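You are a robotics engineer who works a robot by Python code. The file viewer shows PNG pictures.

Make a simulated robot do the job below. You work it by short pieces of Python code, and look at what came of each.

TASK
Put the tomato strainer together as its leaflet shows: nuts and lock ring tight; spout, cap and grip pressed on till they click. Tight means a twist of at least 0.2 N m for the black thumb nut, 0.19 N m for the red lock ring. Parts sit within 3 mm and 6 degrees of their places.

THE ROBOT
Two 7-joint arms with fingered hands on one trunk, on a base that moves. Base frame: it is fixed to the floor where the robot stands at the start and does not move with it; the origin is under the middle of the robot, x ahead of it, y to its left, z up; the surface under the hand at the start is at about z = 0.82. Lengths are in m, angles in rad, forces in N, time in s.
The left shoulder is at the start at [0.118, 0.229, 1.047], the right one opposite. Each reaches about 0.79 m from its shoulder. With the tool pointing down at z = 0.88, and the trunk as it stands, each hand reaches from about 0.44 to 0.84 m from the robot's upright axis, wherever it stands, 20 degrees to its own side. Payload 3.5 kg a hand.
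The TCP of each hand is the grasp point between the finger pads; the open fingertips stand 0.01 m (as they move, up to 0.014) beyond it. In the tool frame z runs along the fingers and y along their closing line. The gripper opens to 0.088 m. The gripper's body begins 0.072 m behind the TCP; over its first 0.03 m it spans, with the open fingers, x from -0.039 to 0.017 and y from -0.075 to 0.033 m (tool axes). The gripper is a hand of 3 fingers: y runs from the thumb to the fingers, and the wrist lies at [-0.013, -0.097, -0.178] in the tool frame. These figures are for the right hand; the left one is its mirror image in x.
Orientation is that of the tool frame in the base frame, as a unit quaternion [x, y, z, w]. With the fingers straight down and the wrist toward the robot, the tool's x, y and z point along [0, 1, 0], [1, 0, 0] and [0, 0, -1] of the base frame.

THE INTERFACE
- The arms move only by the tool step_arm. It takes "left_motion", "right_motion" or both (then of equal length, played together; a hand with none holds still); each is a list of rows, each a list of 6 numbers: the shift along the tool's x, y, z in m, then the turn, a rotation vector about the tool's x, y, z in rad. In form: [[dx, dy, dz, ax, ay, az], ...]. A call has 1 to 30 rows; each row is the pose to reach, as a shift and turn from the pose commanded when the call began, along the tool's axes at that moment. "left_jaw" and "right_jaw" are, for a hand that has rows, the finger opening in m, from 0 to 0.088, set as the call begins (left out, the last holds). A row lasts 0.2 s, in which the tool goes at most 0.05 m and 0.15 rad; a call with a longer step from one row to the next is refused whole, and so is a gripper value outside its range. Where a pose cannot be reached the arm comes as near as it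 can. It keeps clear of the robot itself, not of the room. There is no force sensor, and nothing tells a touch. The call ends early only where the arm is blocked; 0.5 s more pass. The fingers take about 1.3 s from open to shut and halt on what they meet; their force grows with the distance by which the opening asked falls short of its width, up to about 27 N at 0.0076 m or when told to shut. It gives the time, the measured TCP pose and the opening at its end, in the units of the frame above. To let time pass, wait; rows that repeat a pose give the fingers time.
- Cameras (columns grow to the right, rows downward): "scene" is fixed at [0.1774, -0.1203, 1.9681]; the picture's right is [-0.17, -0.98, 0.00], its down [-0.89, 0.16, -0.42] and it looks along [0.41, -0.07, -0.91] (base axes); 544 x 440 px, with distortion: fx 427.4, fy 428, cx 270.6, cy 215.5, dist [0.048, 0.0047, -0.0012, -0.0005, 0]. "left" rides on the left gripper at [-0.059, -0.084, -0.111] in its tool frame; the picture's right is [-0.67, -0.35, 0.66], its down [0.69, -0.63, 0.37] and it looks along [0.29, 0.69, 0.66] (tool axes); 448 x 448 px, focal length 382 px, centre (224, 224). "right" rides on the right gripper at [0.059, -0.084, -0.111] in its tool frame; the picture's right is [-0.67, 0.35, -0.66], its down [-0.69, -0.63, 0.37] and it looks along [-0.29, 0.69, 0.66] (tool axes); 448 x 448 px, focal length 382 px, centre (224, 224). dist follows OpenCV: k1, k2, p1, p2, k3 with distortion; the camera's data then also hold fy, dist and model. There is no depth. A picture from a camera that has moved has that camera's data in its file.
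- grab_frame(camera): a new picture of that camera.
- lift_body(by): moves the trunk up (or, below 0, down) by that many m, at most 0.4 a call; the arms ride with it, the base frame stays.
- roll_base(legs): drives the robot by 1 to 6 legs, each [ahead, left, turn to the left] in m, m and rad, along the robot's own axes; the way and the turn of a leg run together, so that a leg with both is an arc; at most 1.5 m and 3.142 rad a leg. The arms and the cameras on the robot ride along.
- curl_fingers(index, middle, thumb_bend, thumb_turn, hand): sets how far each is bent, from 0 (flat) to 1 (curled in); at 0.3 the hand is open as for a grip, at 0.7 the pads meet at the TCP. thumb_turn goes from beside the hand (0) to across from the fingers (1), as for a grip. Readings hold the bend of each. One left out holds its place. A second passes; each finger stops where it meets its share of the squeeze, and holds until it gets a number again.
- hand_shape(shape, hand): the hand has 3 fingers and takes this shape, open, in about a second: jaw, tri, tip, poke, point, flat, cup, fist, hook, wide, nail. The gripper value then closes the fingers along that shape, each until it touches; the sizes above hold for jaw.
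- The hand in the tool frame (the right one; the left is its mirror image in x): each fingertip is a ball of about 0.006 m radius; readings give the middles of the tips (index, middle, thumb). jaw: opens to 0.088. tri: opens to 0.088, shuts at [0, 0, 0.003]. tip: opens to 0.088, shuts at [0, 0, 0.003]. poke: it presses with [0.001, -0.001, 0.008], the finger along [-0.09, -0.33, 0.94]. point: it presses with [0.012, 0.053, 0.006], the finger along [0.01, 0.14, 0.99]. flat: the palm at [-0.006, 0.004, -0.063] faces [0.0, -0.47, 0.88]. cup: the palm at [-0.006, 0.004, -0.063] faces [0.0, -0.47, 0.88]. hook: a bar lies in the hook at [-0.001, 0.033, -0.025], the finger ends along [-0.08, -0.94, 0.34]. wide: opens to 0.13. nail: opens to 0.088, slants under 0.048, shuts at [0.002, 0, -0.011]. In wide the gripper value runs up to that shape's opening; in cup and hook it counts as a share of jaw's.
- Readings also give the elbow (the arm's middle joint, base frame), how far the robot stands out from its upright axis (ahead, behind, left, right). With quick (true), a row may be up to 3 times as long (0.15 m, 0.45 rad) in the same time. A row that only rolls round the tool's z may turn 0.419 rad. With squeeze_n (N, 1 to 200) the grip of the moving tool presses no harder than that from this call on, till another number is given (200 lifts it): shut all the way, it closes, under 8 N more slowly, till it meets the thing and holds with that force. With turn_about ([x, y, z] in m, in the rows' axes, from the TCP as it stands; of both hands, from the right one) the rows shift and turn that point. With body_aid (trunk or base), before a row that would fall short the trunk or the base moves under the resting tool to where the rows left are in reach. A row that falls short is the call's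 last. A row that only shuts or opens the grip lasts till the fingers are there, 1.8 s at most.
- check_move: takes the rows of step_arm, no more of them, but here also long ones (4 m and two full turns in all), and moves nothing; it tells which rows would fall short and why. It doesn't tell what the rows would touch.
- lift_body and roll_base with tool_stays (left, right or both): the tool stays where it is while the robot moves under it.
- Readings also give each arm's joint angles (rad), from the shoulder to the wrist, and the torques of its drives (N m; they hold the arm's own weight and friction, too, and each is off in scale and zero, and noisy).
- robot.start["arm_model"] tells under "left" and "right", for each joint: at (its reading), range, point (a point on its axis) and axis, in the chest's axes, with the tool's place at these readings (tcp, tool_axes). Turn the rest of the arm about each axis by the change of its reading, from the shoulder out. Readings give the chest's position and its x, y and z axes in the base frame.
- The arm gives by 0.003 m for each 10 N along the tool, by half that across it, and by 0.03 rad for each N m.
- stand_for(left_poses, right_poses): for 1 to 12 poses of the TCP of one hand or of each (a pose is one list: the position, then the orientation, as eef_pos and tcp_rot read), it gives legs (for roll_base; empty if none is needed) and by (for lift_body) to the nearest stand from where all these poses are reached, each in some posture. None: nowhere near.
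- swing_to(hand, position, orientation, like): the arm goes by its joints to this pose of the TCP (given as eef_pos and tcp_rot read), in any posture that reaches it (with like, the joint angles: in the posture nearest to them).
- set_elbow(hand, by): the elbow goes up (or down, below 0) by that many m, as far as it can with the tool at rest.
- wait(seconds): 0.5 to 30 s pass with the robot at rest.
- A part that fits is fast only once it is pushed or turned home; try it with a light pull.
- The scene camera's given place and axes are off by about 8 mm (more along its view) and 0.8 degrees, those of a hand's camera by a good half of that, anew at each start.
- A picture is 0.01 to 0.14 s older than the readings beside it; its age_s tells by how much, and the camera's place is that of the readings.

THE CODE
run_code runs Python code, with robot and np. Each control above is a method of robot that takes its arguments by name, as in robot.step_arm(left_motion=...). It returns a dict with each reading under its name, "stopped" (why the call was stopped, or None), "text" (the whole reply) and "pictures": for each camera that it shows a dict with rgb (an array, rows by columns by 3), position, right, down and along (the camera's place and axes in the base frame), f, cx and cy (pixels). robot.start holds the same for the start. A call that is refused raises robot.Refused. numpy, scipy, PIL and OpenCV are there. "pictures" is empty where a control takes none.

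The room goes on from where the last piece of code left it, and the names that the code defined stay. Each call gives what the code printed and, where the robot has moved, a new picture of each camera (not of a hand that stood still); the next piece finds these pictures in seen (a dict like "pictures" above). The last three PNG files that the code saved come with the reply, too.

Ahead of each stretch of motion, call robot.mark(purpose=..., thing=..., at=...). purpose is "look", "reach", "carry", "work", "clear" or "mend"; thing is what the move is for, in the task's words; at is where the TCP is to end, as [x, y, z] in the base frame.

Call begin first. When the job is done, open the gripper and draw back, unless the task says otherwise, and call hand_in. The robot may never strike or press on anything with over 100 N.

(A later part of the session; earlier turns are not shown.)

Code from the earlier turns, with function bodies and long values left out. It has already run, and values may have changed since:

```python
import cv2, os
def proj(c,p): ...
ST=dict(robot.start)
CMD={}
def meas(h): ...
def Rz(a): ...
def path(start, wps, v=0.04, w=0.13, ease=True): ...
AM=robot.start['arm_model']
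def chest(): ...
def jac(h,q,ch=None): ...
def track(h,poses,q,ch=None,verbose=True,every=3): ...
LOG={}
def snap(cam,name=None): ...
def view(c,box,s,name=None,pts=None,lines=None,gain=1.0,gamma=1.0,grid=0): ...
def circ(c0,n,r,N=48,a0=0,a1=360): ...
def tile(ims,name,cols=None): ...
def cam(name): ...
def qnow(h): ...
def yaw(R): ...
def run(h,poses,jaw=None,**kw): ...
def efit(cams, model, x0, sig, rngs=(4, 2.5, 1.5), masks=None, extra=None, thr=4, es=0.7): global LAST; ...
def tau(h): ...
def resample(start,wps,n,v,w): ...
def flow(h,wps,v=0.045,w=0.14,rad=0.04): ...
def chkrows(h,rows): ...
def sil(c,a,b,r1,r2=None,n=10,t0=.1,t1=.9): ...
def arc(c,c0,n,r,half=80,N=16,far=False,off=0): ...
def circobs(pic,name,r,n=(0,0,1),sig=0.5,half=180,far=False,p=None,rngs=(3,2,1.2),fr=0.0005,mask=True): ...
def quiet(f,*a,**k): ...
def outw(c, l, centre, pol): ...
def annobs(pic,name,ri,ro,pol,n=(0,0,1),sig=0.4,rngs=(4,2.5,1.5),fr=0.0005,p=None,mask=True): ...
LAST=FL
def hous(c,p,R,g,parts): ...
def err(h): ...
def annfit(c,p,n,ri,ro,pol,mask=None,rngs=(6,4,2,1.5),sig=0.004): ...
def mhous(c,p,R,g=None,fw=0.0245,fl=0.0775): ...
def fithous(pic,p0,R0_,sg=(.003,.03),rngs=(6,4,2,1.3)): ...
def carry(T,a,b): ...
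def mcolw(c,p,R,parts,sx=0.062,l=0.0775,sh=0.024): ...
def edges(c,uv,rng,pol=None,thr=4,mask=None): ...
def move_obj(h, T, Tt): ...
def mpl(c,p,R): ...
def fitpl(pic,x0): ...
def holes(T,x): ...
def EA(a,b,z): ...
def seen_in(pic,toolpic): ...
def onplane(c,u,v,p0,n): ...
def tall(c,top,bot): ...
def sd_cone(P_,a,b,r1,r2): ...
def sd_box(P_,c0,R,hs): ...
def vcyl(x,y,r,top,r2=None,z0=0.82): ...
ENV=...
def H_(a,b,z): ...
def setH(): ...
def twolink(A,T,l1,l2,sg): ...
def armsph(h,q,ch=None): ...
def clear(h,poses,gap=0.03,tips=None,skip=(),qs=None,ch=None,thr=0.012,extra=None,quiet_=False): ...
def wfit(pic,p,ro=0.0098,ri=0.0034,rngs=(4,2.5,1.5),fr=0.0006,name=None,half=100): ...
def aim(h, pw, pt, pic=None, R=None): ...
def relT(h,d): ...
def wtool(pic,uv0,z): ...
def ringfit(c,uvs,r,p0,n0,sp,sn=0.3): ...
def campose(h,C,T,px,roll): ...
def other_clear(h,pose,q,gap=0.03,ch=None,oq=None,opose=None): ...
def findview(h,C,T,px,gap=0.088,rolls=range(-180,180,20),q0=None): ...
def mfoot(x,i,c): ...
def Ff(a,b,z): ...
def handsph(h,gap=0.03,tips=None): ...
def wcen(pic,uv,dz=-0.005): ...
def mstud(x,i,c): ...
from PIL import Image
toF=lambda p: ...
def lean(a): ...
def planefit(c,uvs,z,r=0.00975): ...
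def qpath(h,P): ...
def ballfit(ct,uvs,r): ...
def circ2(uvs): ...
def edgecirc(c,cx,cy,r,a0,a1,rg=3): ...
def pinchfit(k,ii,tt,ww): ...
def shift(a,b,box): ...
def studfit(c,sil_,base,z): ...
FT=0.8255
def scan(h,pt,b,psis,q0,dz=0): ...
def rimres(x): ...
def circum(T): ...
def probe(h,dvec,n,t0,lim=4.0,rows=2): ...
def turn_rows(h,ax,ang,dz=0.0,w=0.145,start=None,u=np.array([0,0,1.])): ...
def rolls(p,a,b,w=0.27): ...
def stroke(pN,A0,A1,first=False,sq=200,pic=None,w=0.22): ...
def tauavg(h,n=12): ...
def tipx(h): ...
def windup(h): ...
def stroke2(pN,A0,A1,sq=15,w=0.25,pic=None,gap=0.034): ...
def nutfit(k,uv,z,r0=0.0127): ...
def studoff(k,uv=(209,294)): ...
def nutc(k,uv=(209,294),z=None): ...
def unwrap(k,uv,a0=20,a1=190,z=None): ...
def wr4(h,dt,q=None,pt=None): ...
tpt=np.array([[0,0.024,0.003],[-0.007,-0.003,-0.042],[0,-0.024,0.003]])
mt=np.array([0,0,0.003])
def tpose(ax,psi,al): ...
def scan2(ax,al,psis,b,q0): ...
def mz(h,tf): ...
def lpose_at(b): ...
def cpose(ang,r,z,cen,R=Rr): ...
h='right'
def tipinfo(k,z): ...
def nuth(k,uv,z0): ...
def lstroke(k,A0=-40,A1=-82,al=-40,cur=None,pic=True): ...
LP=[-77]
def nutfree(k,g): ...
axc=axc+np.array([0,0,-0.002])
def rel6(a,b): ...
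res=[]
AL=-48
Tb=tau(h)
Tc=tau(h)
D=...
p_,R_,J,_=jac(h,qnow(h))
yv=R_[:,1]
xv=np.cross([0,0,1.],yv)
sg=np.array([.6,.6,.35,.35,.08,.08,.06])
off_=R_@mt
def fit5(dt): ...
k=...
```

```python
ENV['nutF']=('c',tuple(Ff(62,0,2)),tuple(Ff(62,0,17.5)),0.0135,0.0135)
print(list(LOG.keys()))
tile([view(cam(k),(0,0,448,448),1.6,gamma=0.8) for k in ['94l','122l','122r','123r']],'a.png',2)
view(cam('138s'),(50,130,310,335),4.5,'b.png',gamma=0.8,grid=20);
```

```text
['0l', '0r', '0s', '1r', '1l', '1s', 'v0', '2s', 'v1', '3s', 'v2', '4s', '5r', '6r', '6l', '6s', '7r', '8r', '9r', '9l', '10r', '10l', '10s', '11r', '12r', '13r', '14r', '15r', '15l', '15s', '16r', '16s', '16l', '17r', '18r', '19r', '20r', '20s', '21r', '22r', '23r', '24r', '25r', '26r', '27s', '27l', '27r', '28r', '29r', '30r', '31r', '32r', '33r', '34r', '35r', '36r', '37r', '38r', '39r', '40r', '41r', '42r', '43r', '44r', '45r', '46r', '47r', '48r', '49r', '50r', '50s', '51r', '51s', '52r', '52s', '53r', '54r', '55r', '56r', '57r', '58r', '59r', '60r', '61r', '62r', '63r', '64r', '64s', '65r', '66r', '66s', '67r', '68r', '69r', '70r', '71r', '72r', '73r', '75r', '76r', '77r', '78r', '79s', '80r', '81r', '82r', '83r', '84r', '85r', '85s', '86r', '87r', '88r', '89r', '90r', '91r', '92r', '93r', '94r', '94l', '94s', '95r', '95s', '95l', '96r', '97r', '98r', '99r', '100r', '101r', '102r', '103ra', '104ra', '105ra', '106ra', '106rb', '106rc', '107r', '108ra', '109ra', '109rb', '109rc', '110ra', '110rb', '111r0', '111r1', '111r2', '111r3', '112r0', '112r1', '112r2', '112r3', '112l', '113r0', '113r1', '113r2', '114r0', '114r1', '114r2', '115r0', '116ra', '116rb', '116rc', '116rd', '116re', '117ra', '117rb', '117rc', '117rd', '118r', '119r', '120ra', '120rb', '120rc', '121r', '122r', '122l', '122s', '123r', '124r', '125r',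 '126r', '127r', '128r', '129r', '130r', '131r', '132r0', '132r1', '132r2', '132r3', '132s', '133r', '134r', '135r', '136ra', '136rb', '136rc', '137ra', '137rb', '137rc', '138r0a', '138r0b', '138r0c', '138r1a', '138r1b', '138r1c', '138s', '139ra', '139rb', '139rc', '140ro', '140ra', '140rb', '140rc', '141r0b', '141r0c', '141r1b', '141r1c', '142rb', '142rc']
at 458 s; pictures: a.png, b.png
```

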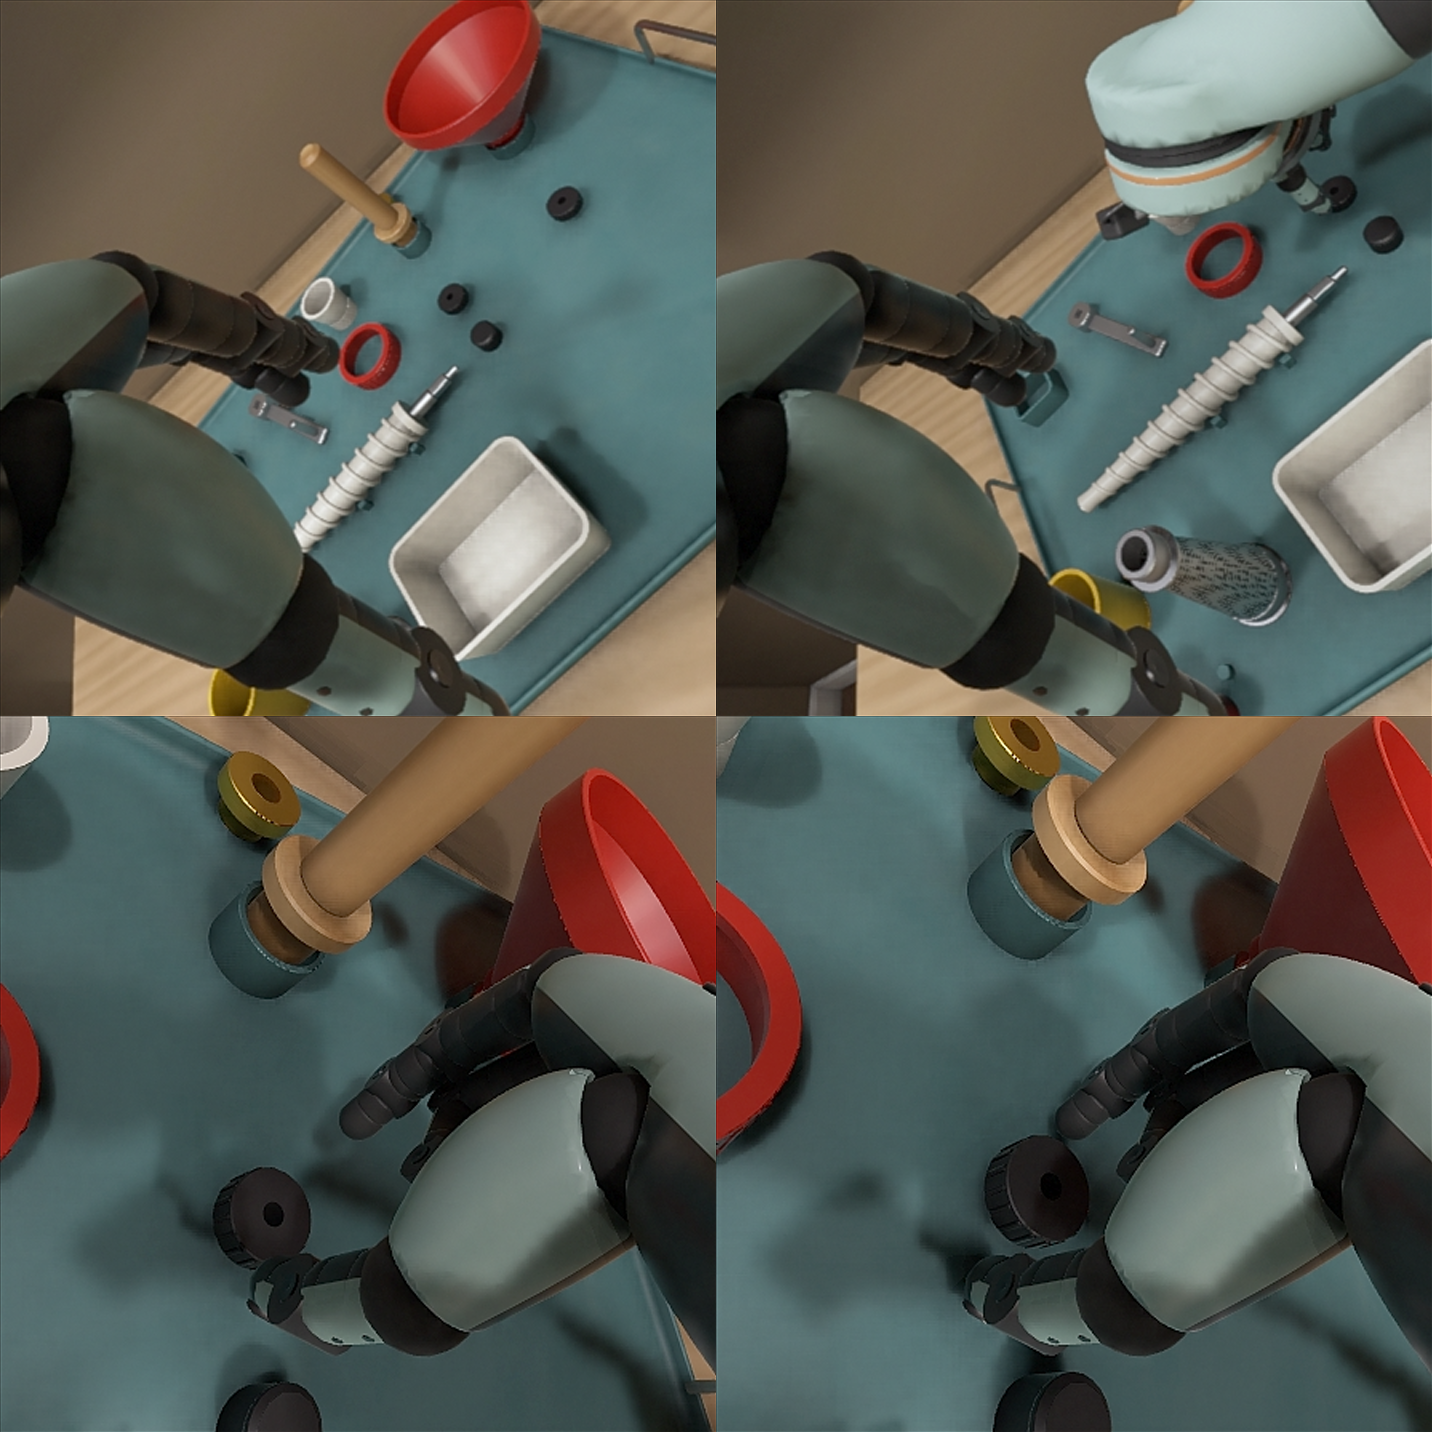

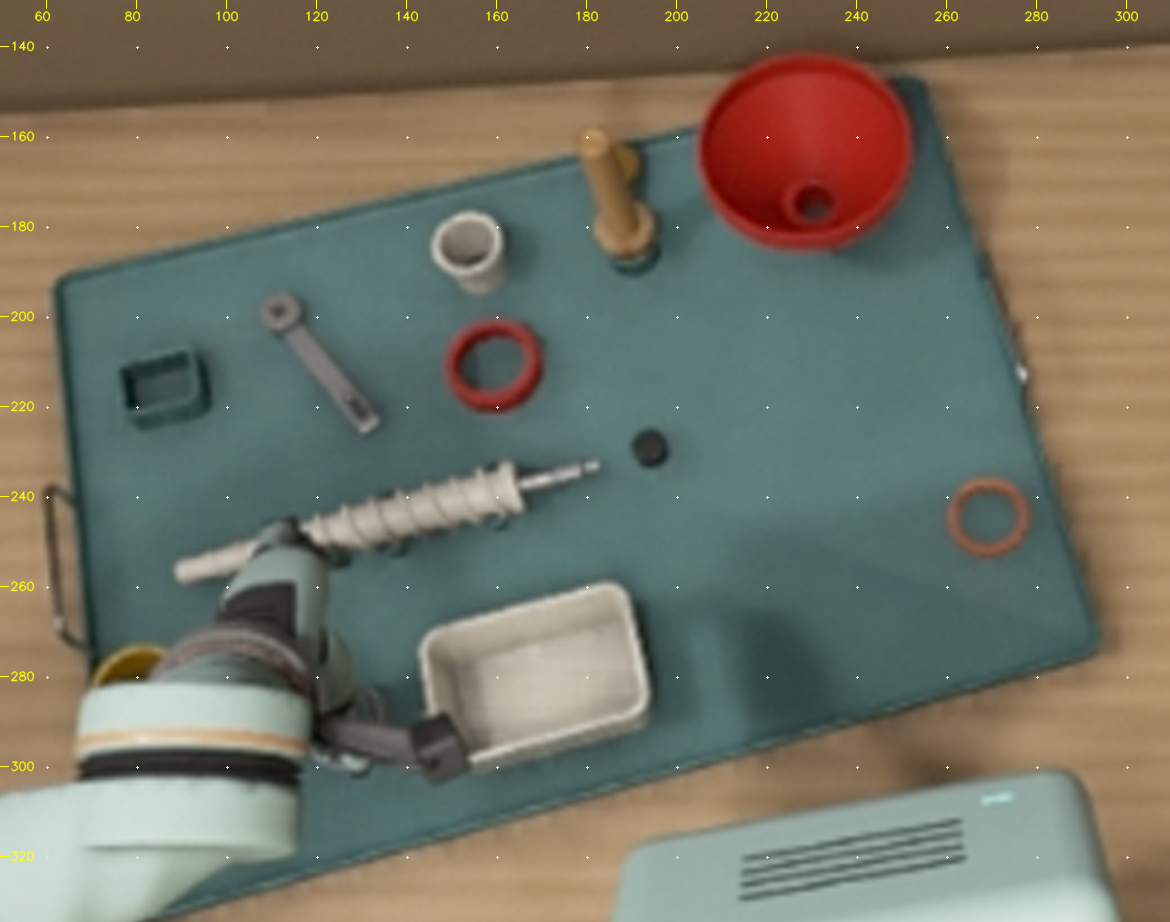

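```python
import os,glob
print(sorted([(int(os.path.getmtime(f))%100000,f) for f in glob.glob('*.png')]))
print(ENV['leaflet'],ENV['rightwall'],ENV['plate'],ENV['post'],ENV['socket'],ENV['tub'],ENV['cup'],ENV['auger'],ENV['shaft'],sep='\n')
```

```text
[(40276, 'c.png'), (45725, 'a.png'), (45725, 'b.png')]
('b', array([ 0.7666, -0.6236,  0.9555]), array([[-0.1311,  0.4803, -0.8672],
       [-0.9914, -0.0635,  0.1147],
       [ 0.    ,  0.8748,  0.4845]]), (0.21, 0.15, 0.003))
('b', (0.55, -1.005, 1.2), array([[ 0.9932,  0.1167,  0.    ],
       [-0.1167,  0.9932, -0.    ],
       [-0.    ,  0.    ,  1.    ]]), (0.55, 0.1, 1.2))
('b', array([ 0.5725, -0.6685,  0.948 ]), array([[ 0.9941,  0.1089,  0.    ],
       [-0.1089,  0.9941, -0.    ],
       [-0.    ,  0.    ,  1.    ]]), (0.078, 0.025, 0.009))
('b', array([ 0.5726, -0.6685,  0.9   ]), array([[ 0.9941,  0.1089,  0.    ],
       [-0.1089,  0.9941, -0.    ],
       [-0.    ,  0.    ,  1.    ]]), (0.015, 0.02, 0.045))
('b', array([ 0.5726, -0.6685,  0.84  ]), array([[ 0.9941,  0.1089,  0.    ],
       [-0.1089,  0.9941, -0.    ],
       [-0.    ,  0.    ,  1.    ]]), (0.023, 0.028, 0.028))
('b', (0.545, 0.097, 0.85), array([[ 0.9954, -0.0958,  0.    ],
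       [ 0.0958,  0.9954,  0.    ],
       [ 0.    ,  0.    ,  1.    ]]), (0.042, 0.061, 0.026))
('c', (0.565, 0.312, 0.82), (0.565, 0.312, 0.888), 0.022, 0.026)
('c', (0.6715, 0.088, 0.846), (0.652, 0.305, 0.846), 0.018, 0.008)
('c', (0.675, 0.042, 0.846), (0.6715, 0.088, 0.846), 0.005, 0.005)
at 458 s; pictures: none, as the robot has not moved
```

```python
Lc,LR=ENV['leaflet'][1],ENV['leaflet'][2]
def rect(k,s=3400):
    c_=cam(k); U,V=np.meshgrid(np.arange(-0.21,0.21,1/s),np.arange(0.15,-0.15,-1/s)); Q=Lc+U[...,None]*LR[:,0]+V[...,None]*LR[:,1]
    d=(Q-c_['position'])@c_['along']; uv=proj(c_,Q.reshape(-1,3)).reshape(U.shape+(2,)).astype(np.float32); uv[d<0.02]=-10
    im=cv2.remap(c_['rgb'],uv[...,0],uv[...,1],cv2.INTER_CUBIC); ok=(uv>0).all(-1)&(uv<447).all(-1); return im,ok,d
for k in LOG:
    if k.endswith('s'): continue
    im,ok,d=rect(k,100)
    if ok.mean()>0.3: print(k,round(ok.mean(),2),round(np.median(d[ok]),2),end=' | ')
```

```text
0r 0.84 0.55 | 1r 0.91 0.5 | v0 0.83 0.31 | v1 0.65 0.29 | v2 0.3 0.26 | 11r 0.4 0.36 | 12r 0.33 0.34 | 20r 0.34 0.33 | 21r 0.31 0.33 | 26r 0.33 0.34 | 27r 0.6 0.45 | 37r 0.43 0.34 | 58r 0.34 0.25 | 59r 0.33 0.25 | 60r 0.33 0.25 | 61r 0.33 0.25 | 62r 0.34 0.25 | 63r 0.33 0.25 | 84r 0.86 0.54 | 119r 0.45 0.35 | 120ra 0.45 0.35 | 120rb 0.34 0.35 | 125r 0.34 0.26 | 126r 0.33 0.26 | 127r 0.32 0.25 | 135r 0.31 0.24 | 136ra 0.31 0.24 | 137ra 0.32 0.24 | 138r0a 0.33 0.24 | 138r1a 0.32 0.25 |
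at 458 s; pictures: none, as the robot has not moved
```

```python
def rs(k,name,gamma=0.7):
    im,ok,d=rect(k); im=(255*(im/max(np.percentile(im[ok],98),1)).clip(0,1)**gamma).astype(np.uint8); Image.fromarray(im).save(name)
rs('v0','a.png'); rs('v1','b.png'); rs('58r','c.png')
```

```text
at 458 s; pictures: a.png, b.png, c.png
```

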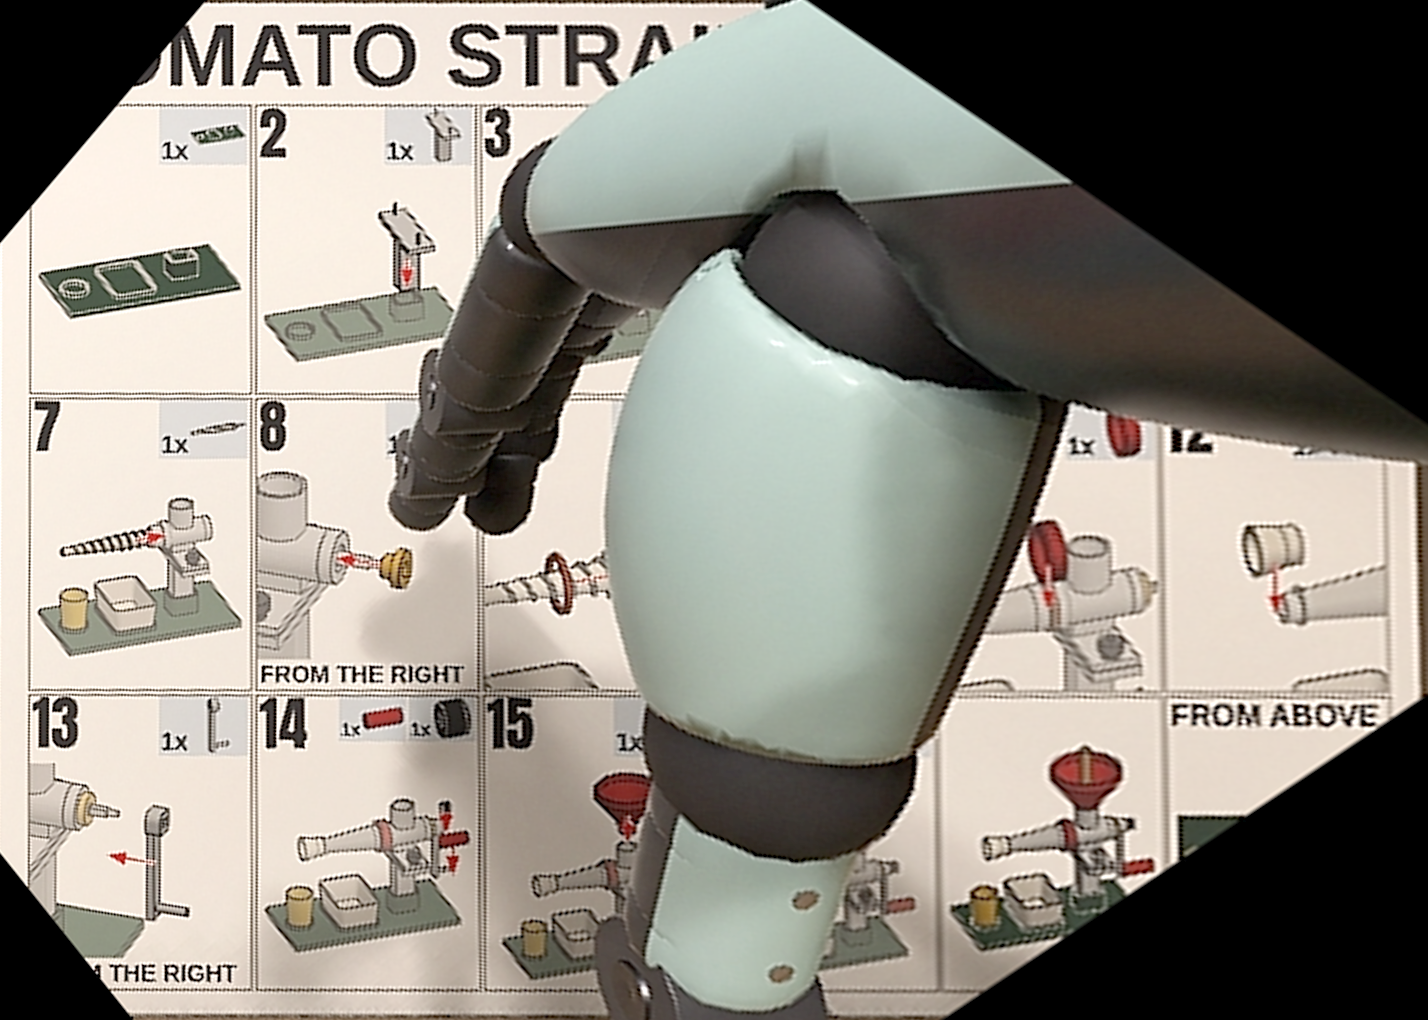

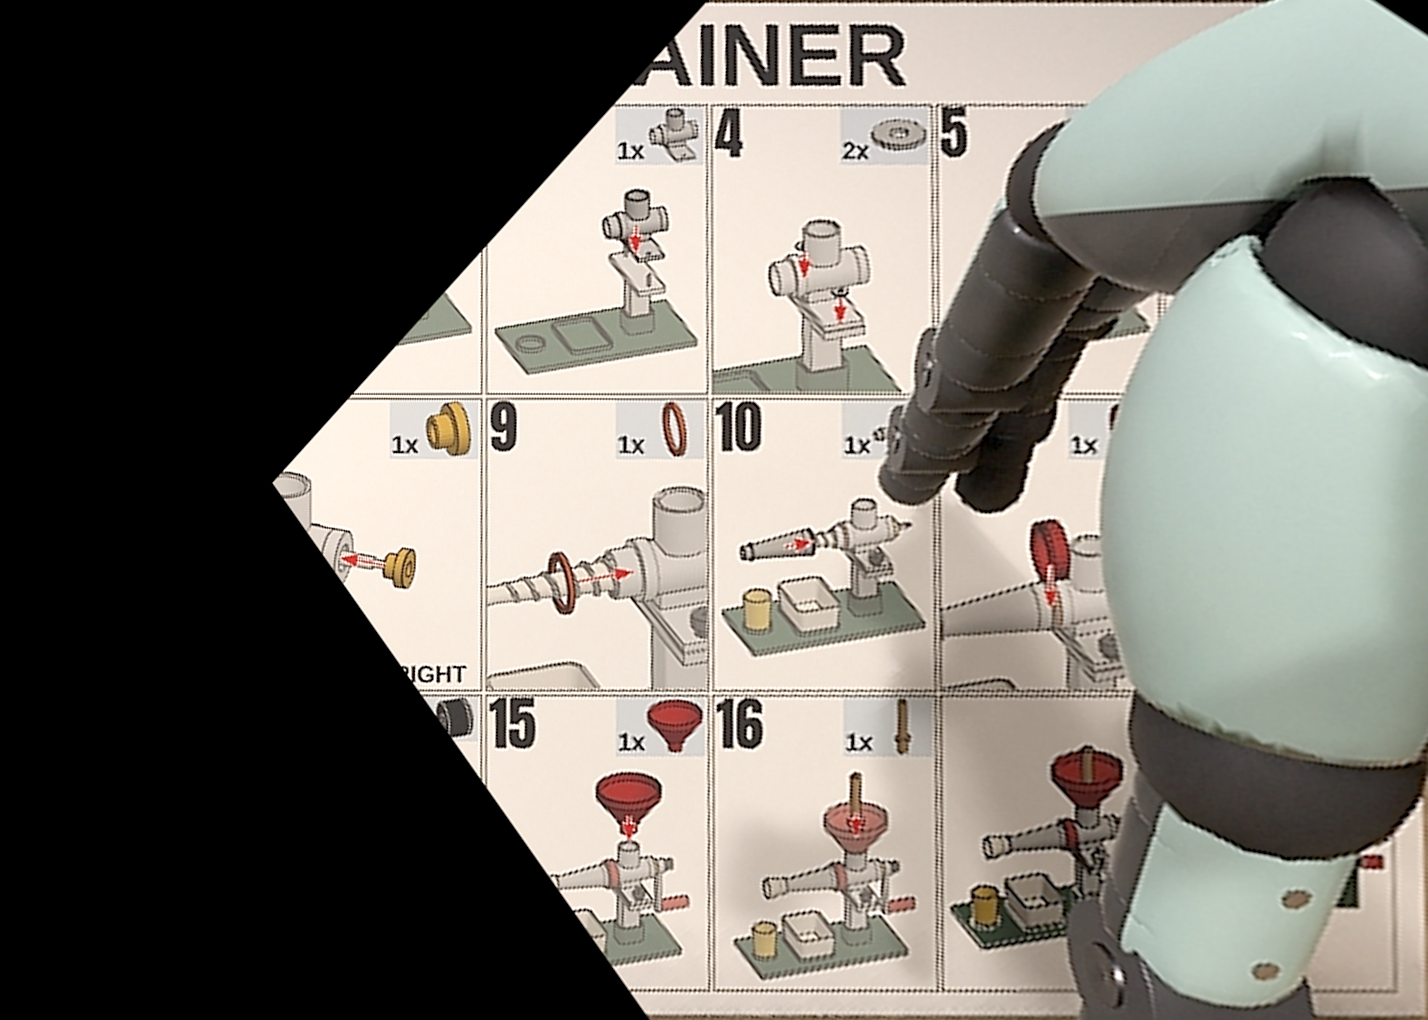

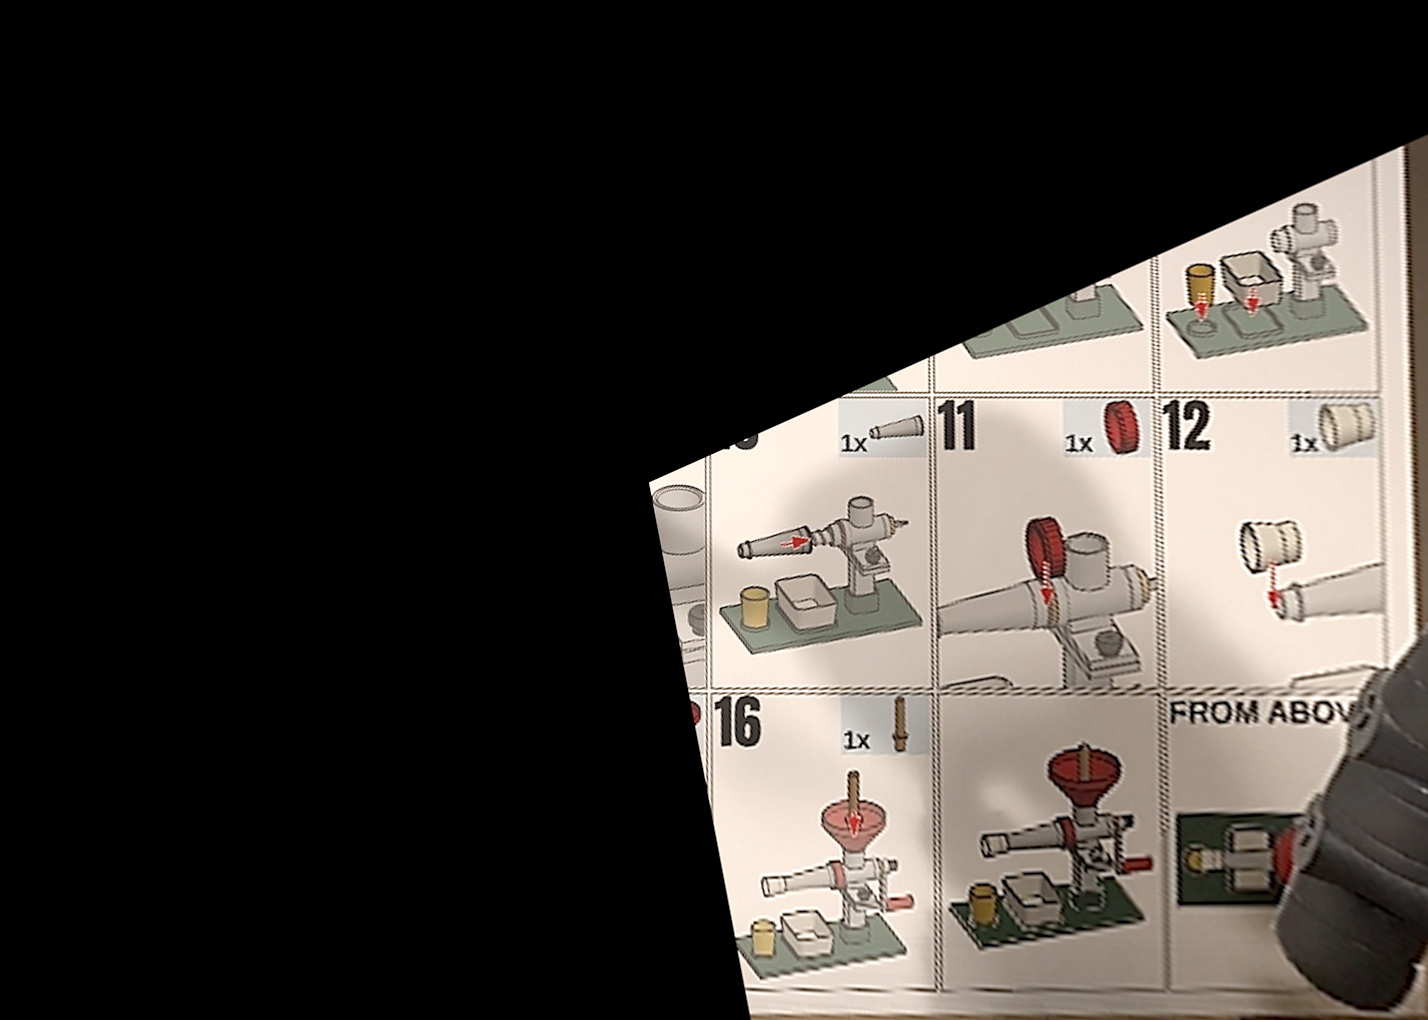

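```python
snap('left','143l'); snap('scene','143s')
print(meas('left')[0],yaw(meas('left')[1]),qnow('left').round(2),AM['left']['rg'].round(2).tolist(),chest()[0])
view(cam('143l'),(0,0,448,448),2.2,'a.png',gamma=0.8,grid=40)
out=[]
for k in LOG:
    c_=cam(k)
    for nm,p in [('cup',(0.565,0.312,0.887)),('tub',(0.545,0.097,0.876))]:
        d=(np.array(p)-c_['position'])@c_['along']; u=proj(c_,np.array(p))
        if d>0 and (u>20).all() and (u<428).all() and not k.endswith('s'): out.append((nm,k,round(d,2),u.round(0).tolist()))
print(sorted(out))
```

```text
[0.4862 0.1321 1.1057] 5.7531806004052255 [ 2.5   1.58 -1.27  2.22  2.48 -2.01  1.88] [[-1.15, 2.97], [-0.4, 2.57], [-2.57, 2.57], [0.03, 2.51], [-2.86, 2.86], [-2.86, 2.86], [-3.0, 3.0]] [ 0.1557 -0.1038  1.0222]
[('cup', '0l', np.float64(0.47), [161.0, 367.0]), ('cup', '122l', np.float64(0.4), [223.0, 382.0]), ('cup', '143l', np.float64(0.4), [221.0, 382.0]), ('cup', '15r', np.float64(0.46), [420.0, 322.0]), ('cup', '6l', np.float64(0.33), [425.0, 200.0]), ('tub', '0l', np.float64(0.4), [299.0, 267.0]), ('tub', '112l', np.float64(0.38), [291.0, 339.0]), ('tub', '122l', np.float64(0.32), [417.0, 285.0]), ('tub', '143l', np.float64(0.32), [414.0, 285.0]), ('tub', '15l', np.float64(0.34), [320.0, 381.0]), ('tub', '15r', np.float64(0.34), [295.0, 283.0]), ('tub', '16l', np.float64(0.34), [320.0, 381.0]), ('tub', '16r', np.float64(0.3), [350.0, 261.0]), ('tub', '17r', np.float64(0.32), [391.0, 290.0]), ('tub', '18r', np.float64(0.32), [391.0, 290.0]), ('tub', '19r', np.float64(0.36), [356.0, 330.0]), ('tub', '94l', np.float64(0.38), [291.0, 337.0]), ('tub', '95l', np.float64(0.38), [291.0, 336.0])]
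at 458 s; pictures: a.png
```

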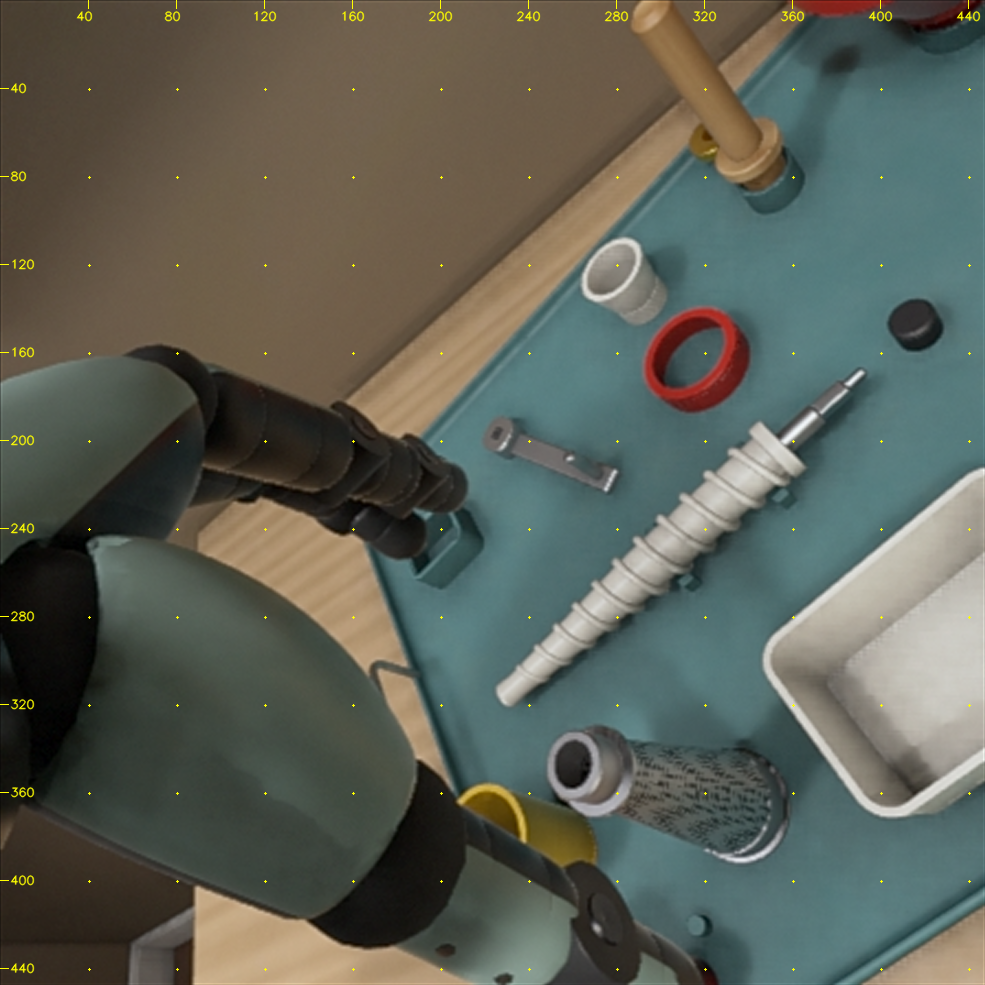

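```python
def rrect(c0,yw,a,b,r,z,N=8):
    pts=[]
    for sx,sy,t0 in [(1,1,0),(-1,1,90),(-1,-1,180),(1,-1,270)]:
        t=np.radians(np.linspace(t0,t0+90,5)); cs=np.c_[sx*(a-r)+r*np.cos(t),sy*(b-r)+r*np.sin(t)]; pts.append(cs)
    out=[]
    for i in range(4):
        out+=list(pts[i]); A,B=pts[i][-1],pts[(i+1)%4][0]; out+=[A+(B-A)*s for s in np.linspace(0,1,N+2)[1:-1]]
    out=np.array(out+[out[0]]); return np.c_[out@Rz(yw)[:2,:2].T+np.array(c0[:2]),np.full(len(out),z)]
ims=[]
for k in ['0l','15r','16r','94l','143l','143s']:
    c_=cam(k); u=proj(c_,np.array([0.545,0.097,0.866])); w=95 if not k.endswith('s') else 45
    ims.append(view(c_,(u[0]-w,u[1]-w,u[0]+w,u[1]+w),230/w,gamma=0.9,lines=[proj(c_,rrect((0.545,0.097),5.5,0.042,0.061,0.012,0.876))],grid=20))
tile(ims,'a.png',3)
ims=[]
for k in ['0l','15r','6l','143l','0s','122s']:
    c_=cam(k); u=proj(c_,np.array([0.565,0.312,0.866])); w=60 if not k.endswith('s') else 30
    ims.append(view(c_,(u[0]-w,u[1]-w,u[0]+w,u[1]+w),230/w,gamma=0.9,lines=[proj(c_,circ((0.565,0.312,0.887),[0,0,1],0.024))],grid=20))
tile(ims,'b.png',3)
```

```text
at 458 s; pictures: a.png, b.png
```

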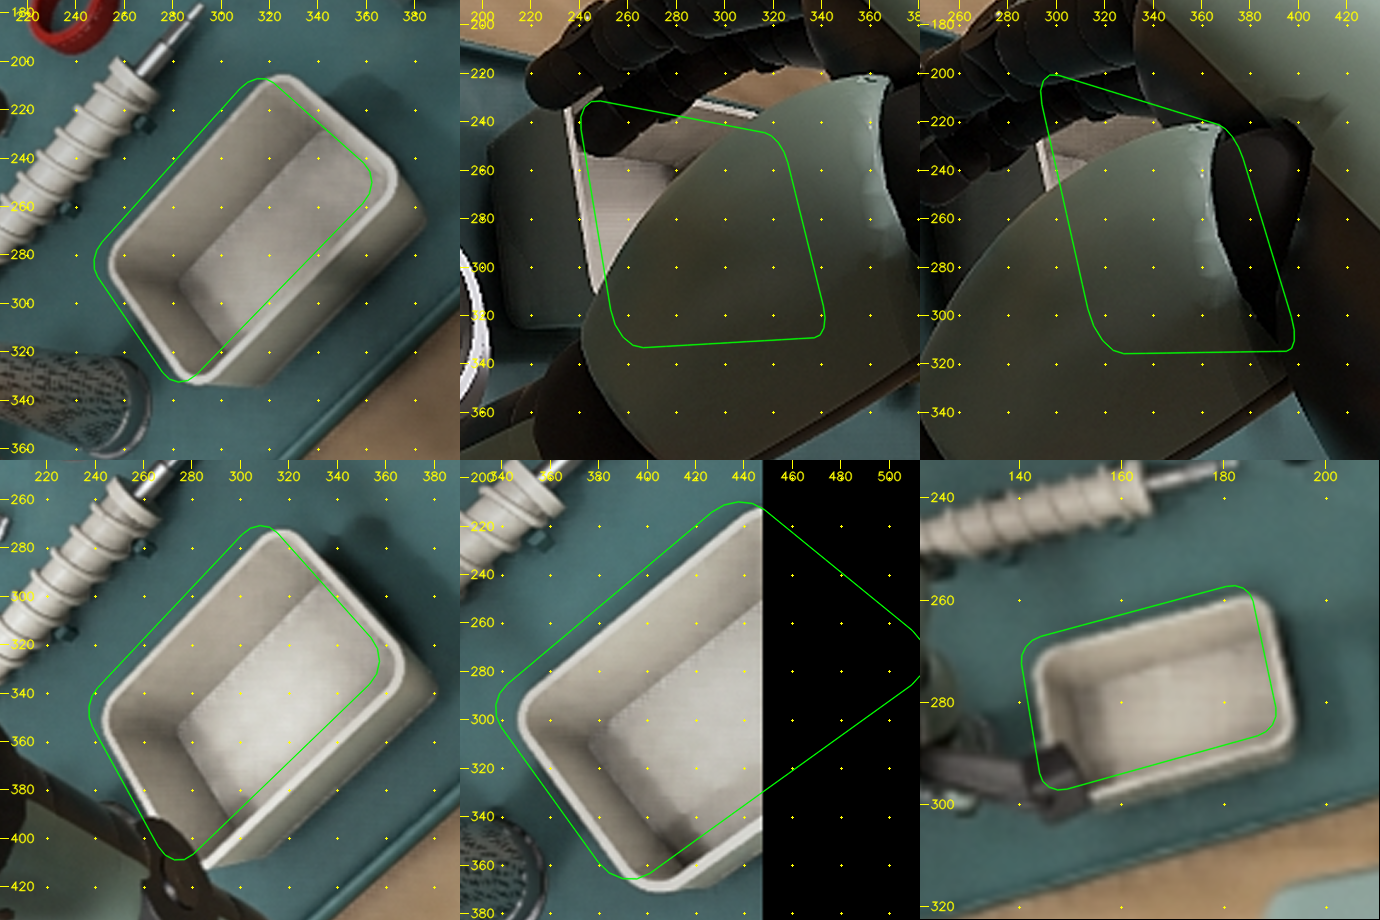

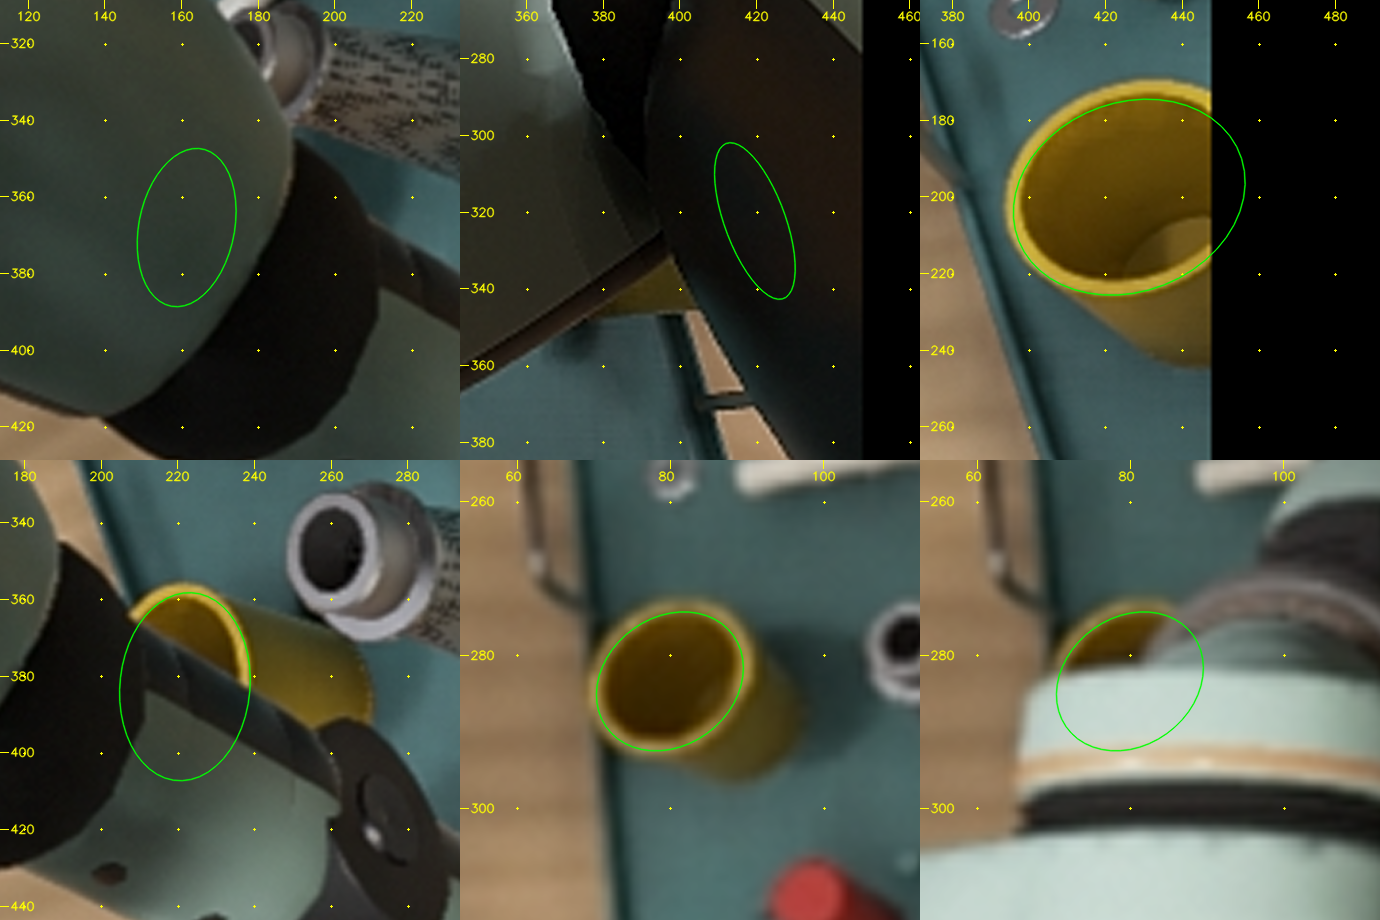

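```python
cs=[cam(k) for k in ['0l','94l','143l','0s','15r']]
def m(x,i,c):
    o=rrect(x[:2],x[2],x[3],x[4],0.010,x[5])
    if i==4: o=o[5:13]
    return [o]
x=efit(cs,m,[0.540,0.089,5.5,0.041,0.060,0.876],[.005,.005,2,.003,.003,.01],rngs=(5,3,2,1.5),thr=4); TUB=x
ims=[]
for (c_,L,E),k in zip(LAST,['0l','94l','143l','0s','15r']):
    u=proj(c_,np.r_[x[:2],0.866]); w=95 if not k.endswith('s') else 45
    ims.append(view(c_,(u[0]-w,u[1]-w,u[0]+w,u[1]+w),230/w,gamma=0.9,lines=L+[(proj(c_,rrect(x[:2],x[2],x[3]-0.003,x[4]-0.003,0.009,FT)),1)]))
tile(ims,'a.png',3)
cs=[cam(k) for k in ['6l','143l','0s']]
def m(x,i,c):
    t=np.r_[x[:3]]; o=arc(c,t,[0,0,1],x[3],100,30,far=True); return [o]
x=efit(cs,m,[0.566,0.312,0.887,0.026],[.004,.004,.005,.002],rngs=(3,2,1.5),thr=6); CUP=x
ims=[]
for (c_,L,E),k in zip(LAST,['6l','143l','0s']):
    u=proj(c_,np.r_[x[:2],0.866]); w=60 if not k.endswith('s') else 30
    ims.append(view(c_,(u[0]-w,u[1]-w,u[0]+w,u[1]+w),230/w,gamma=0.9,lines=[proj(c_,circ(x[:3],[0,0,1],x[3])),(proj(c_,circ(np.r_[x[:2],FT],[0,0,1],0.022)),1)]))
tile(ims,'b.png',3)
```

```text
fit [0.5355 0.0892 5.3004 0.0416 0.0617 0.8808] 
 sd [0.0003 0.0002 0.1629 0.0001 0.0002 0.0007] n 177 rms 0.63
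fit [0.5663 0.3108 0.8866 0.0237] 
 sd [0.0006 0.0004 0.001  0.0004] n 66 rms 0.75
at 458 s; pictures: a.png, b.png
```

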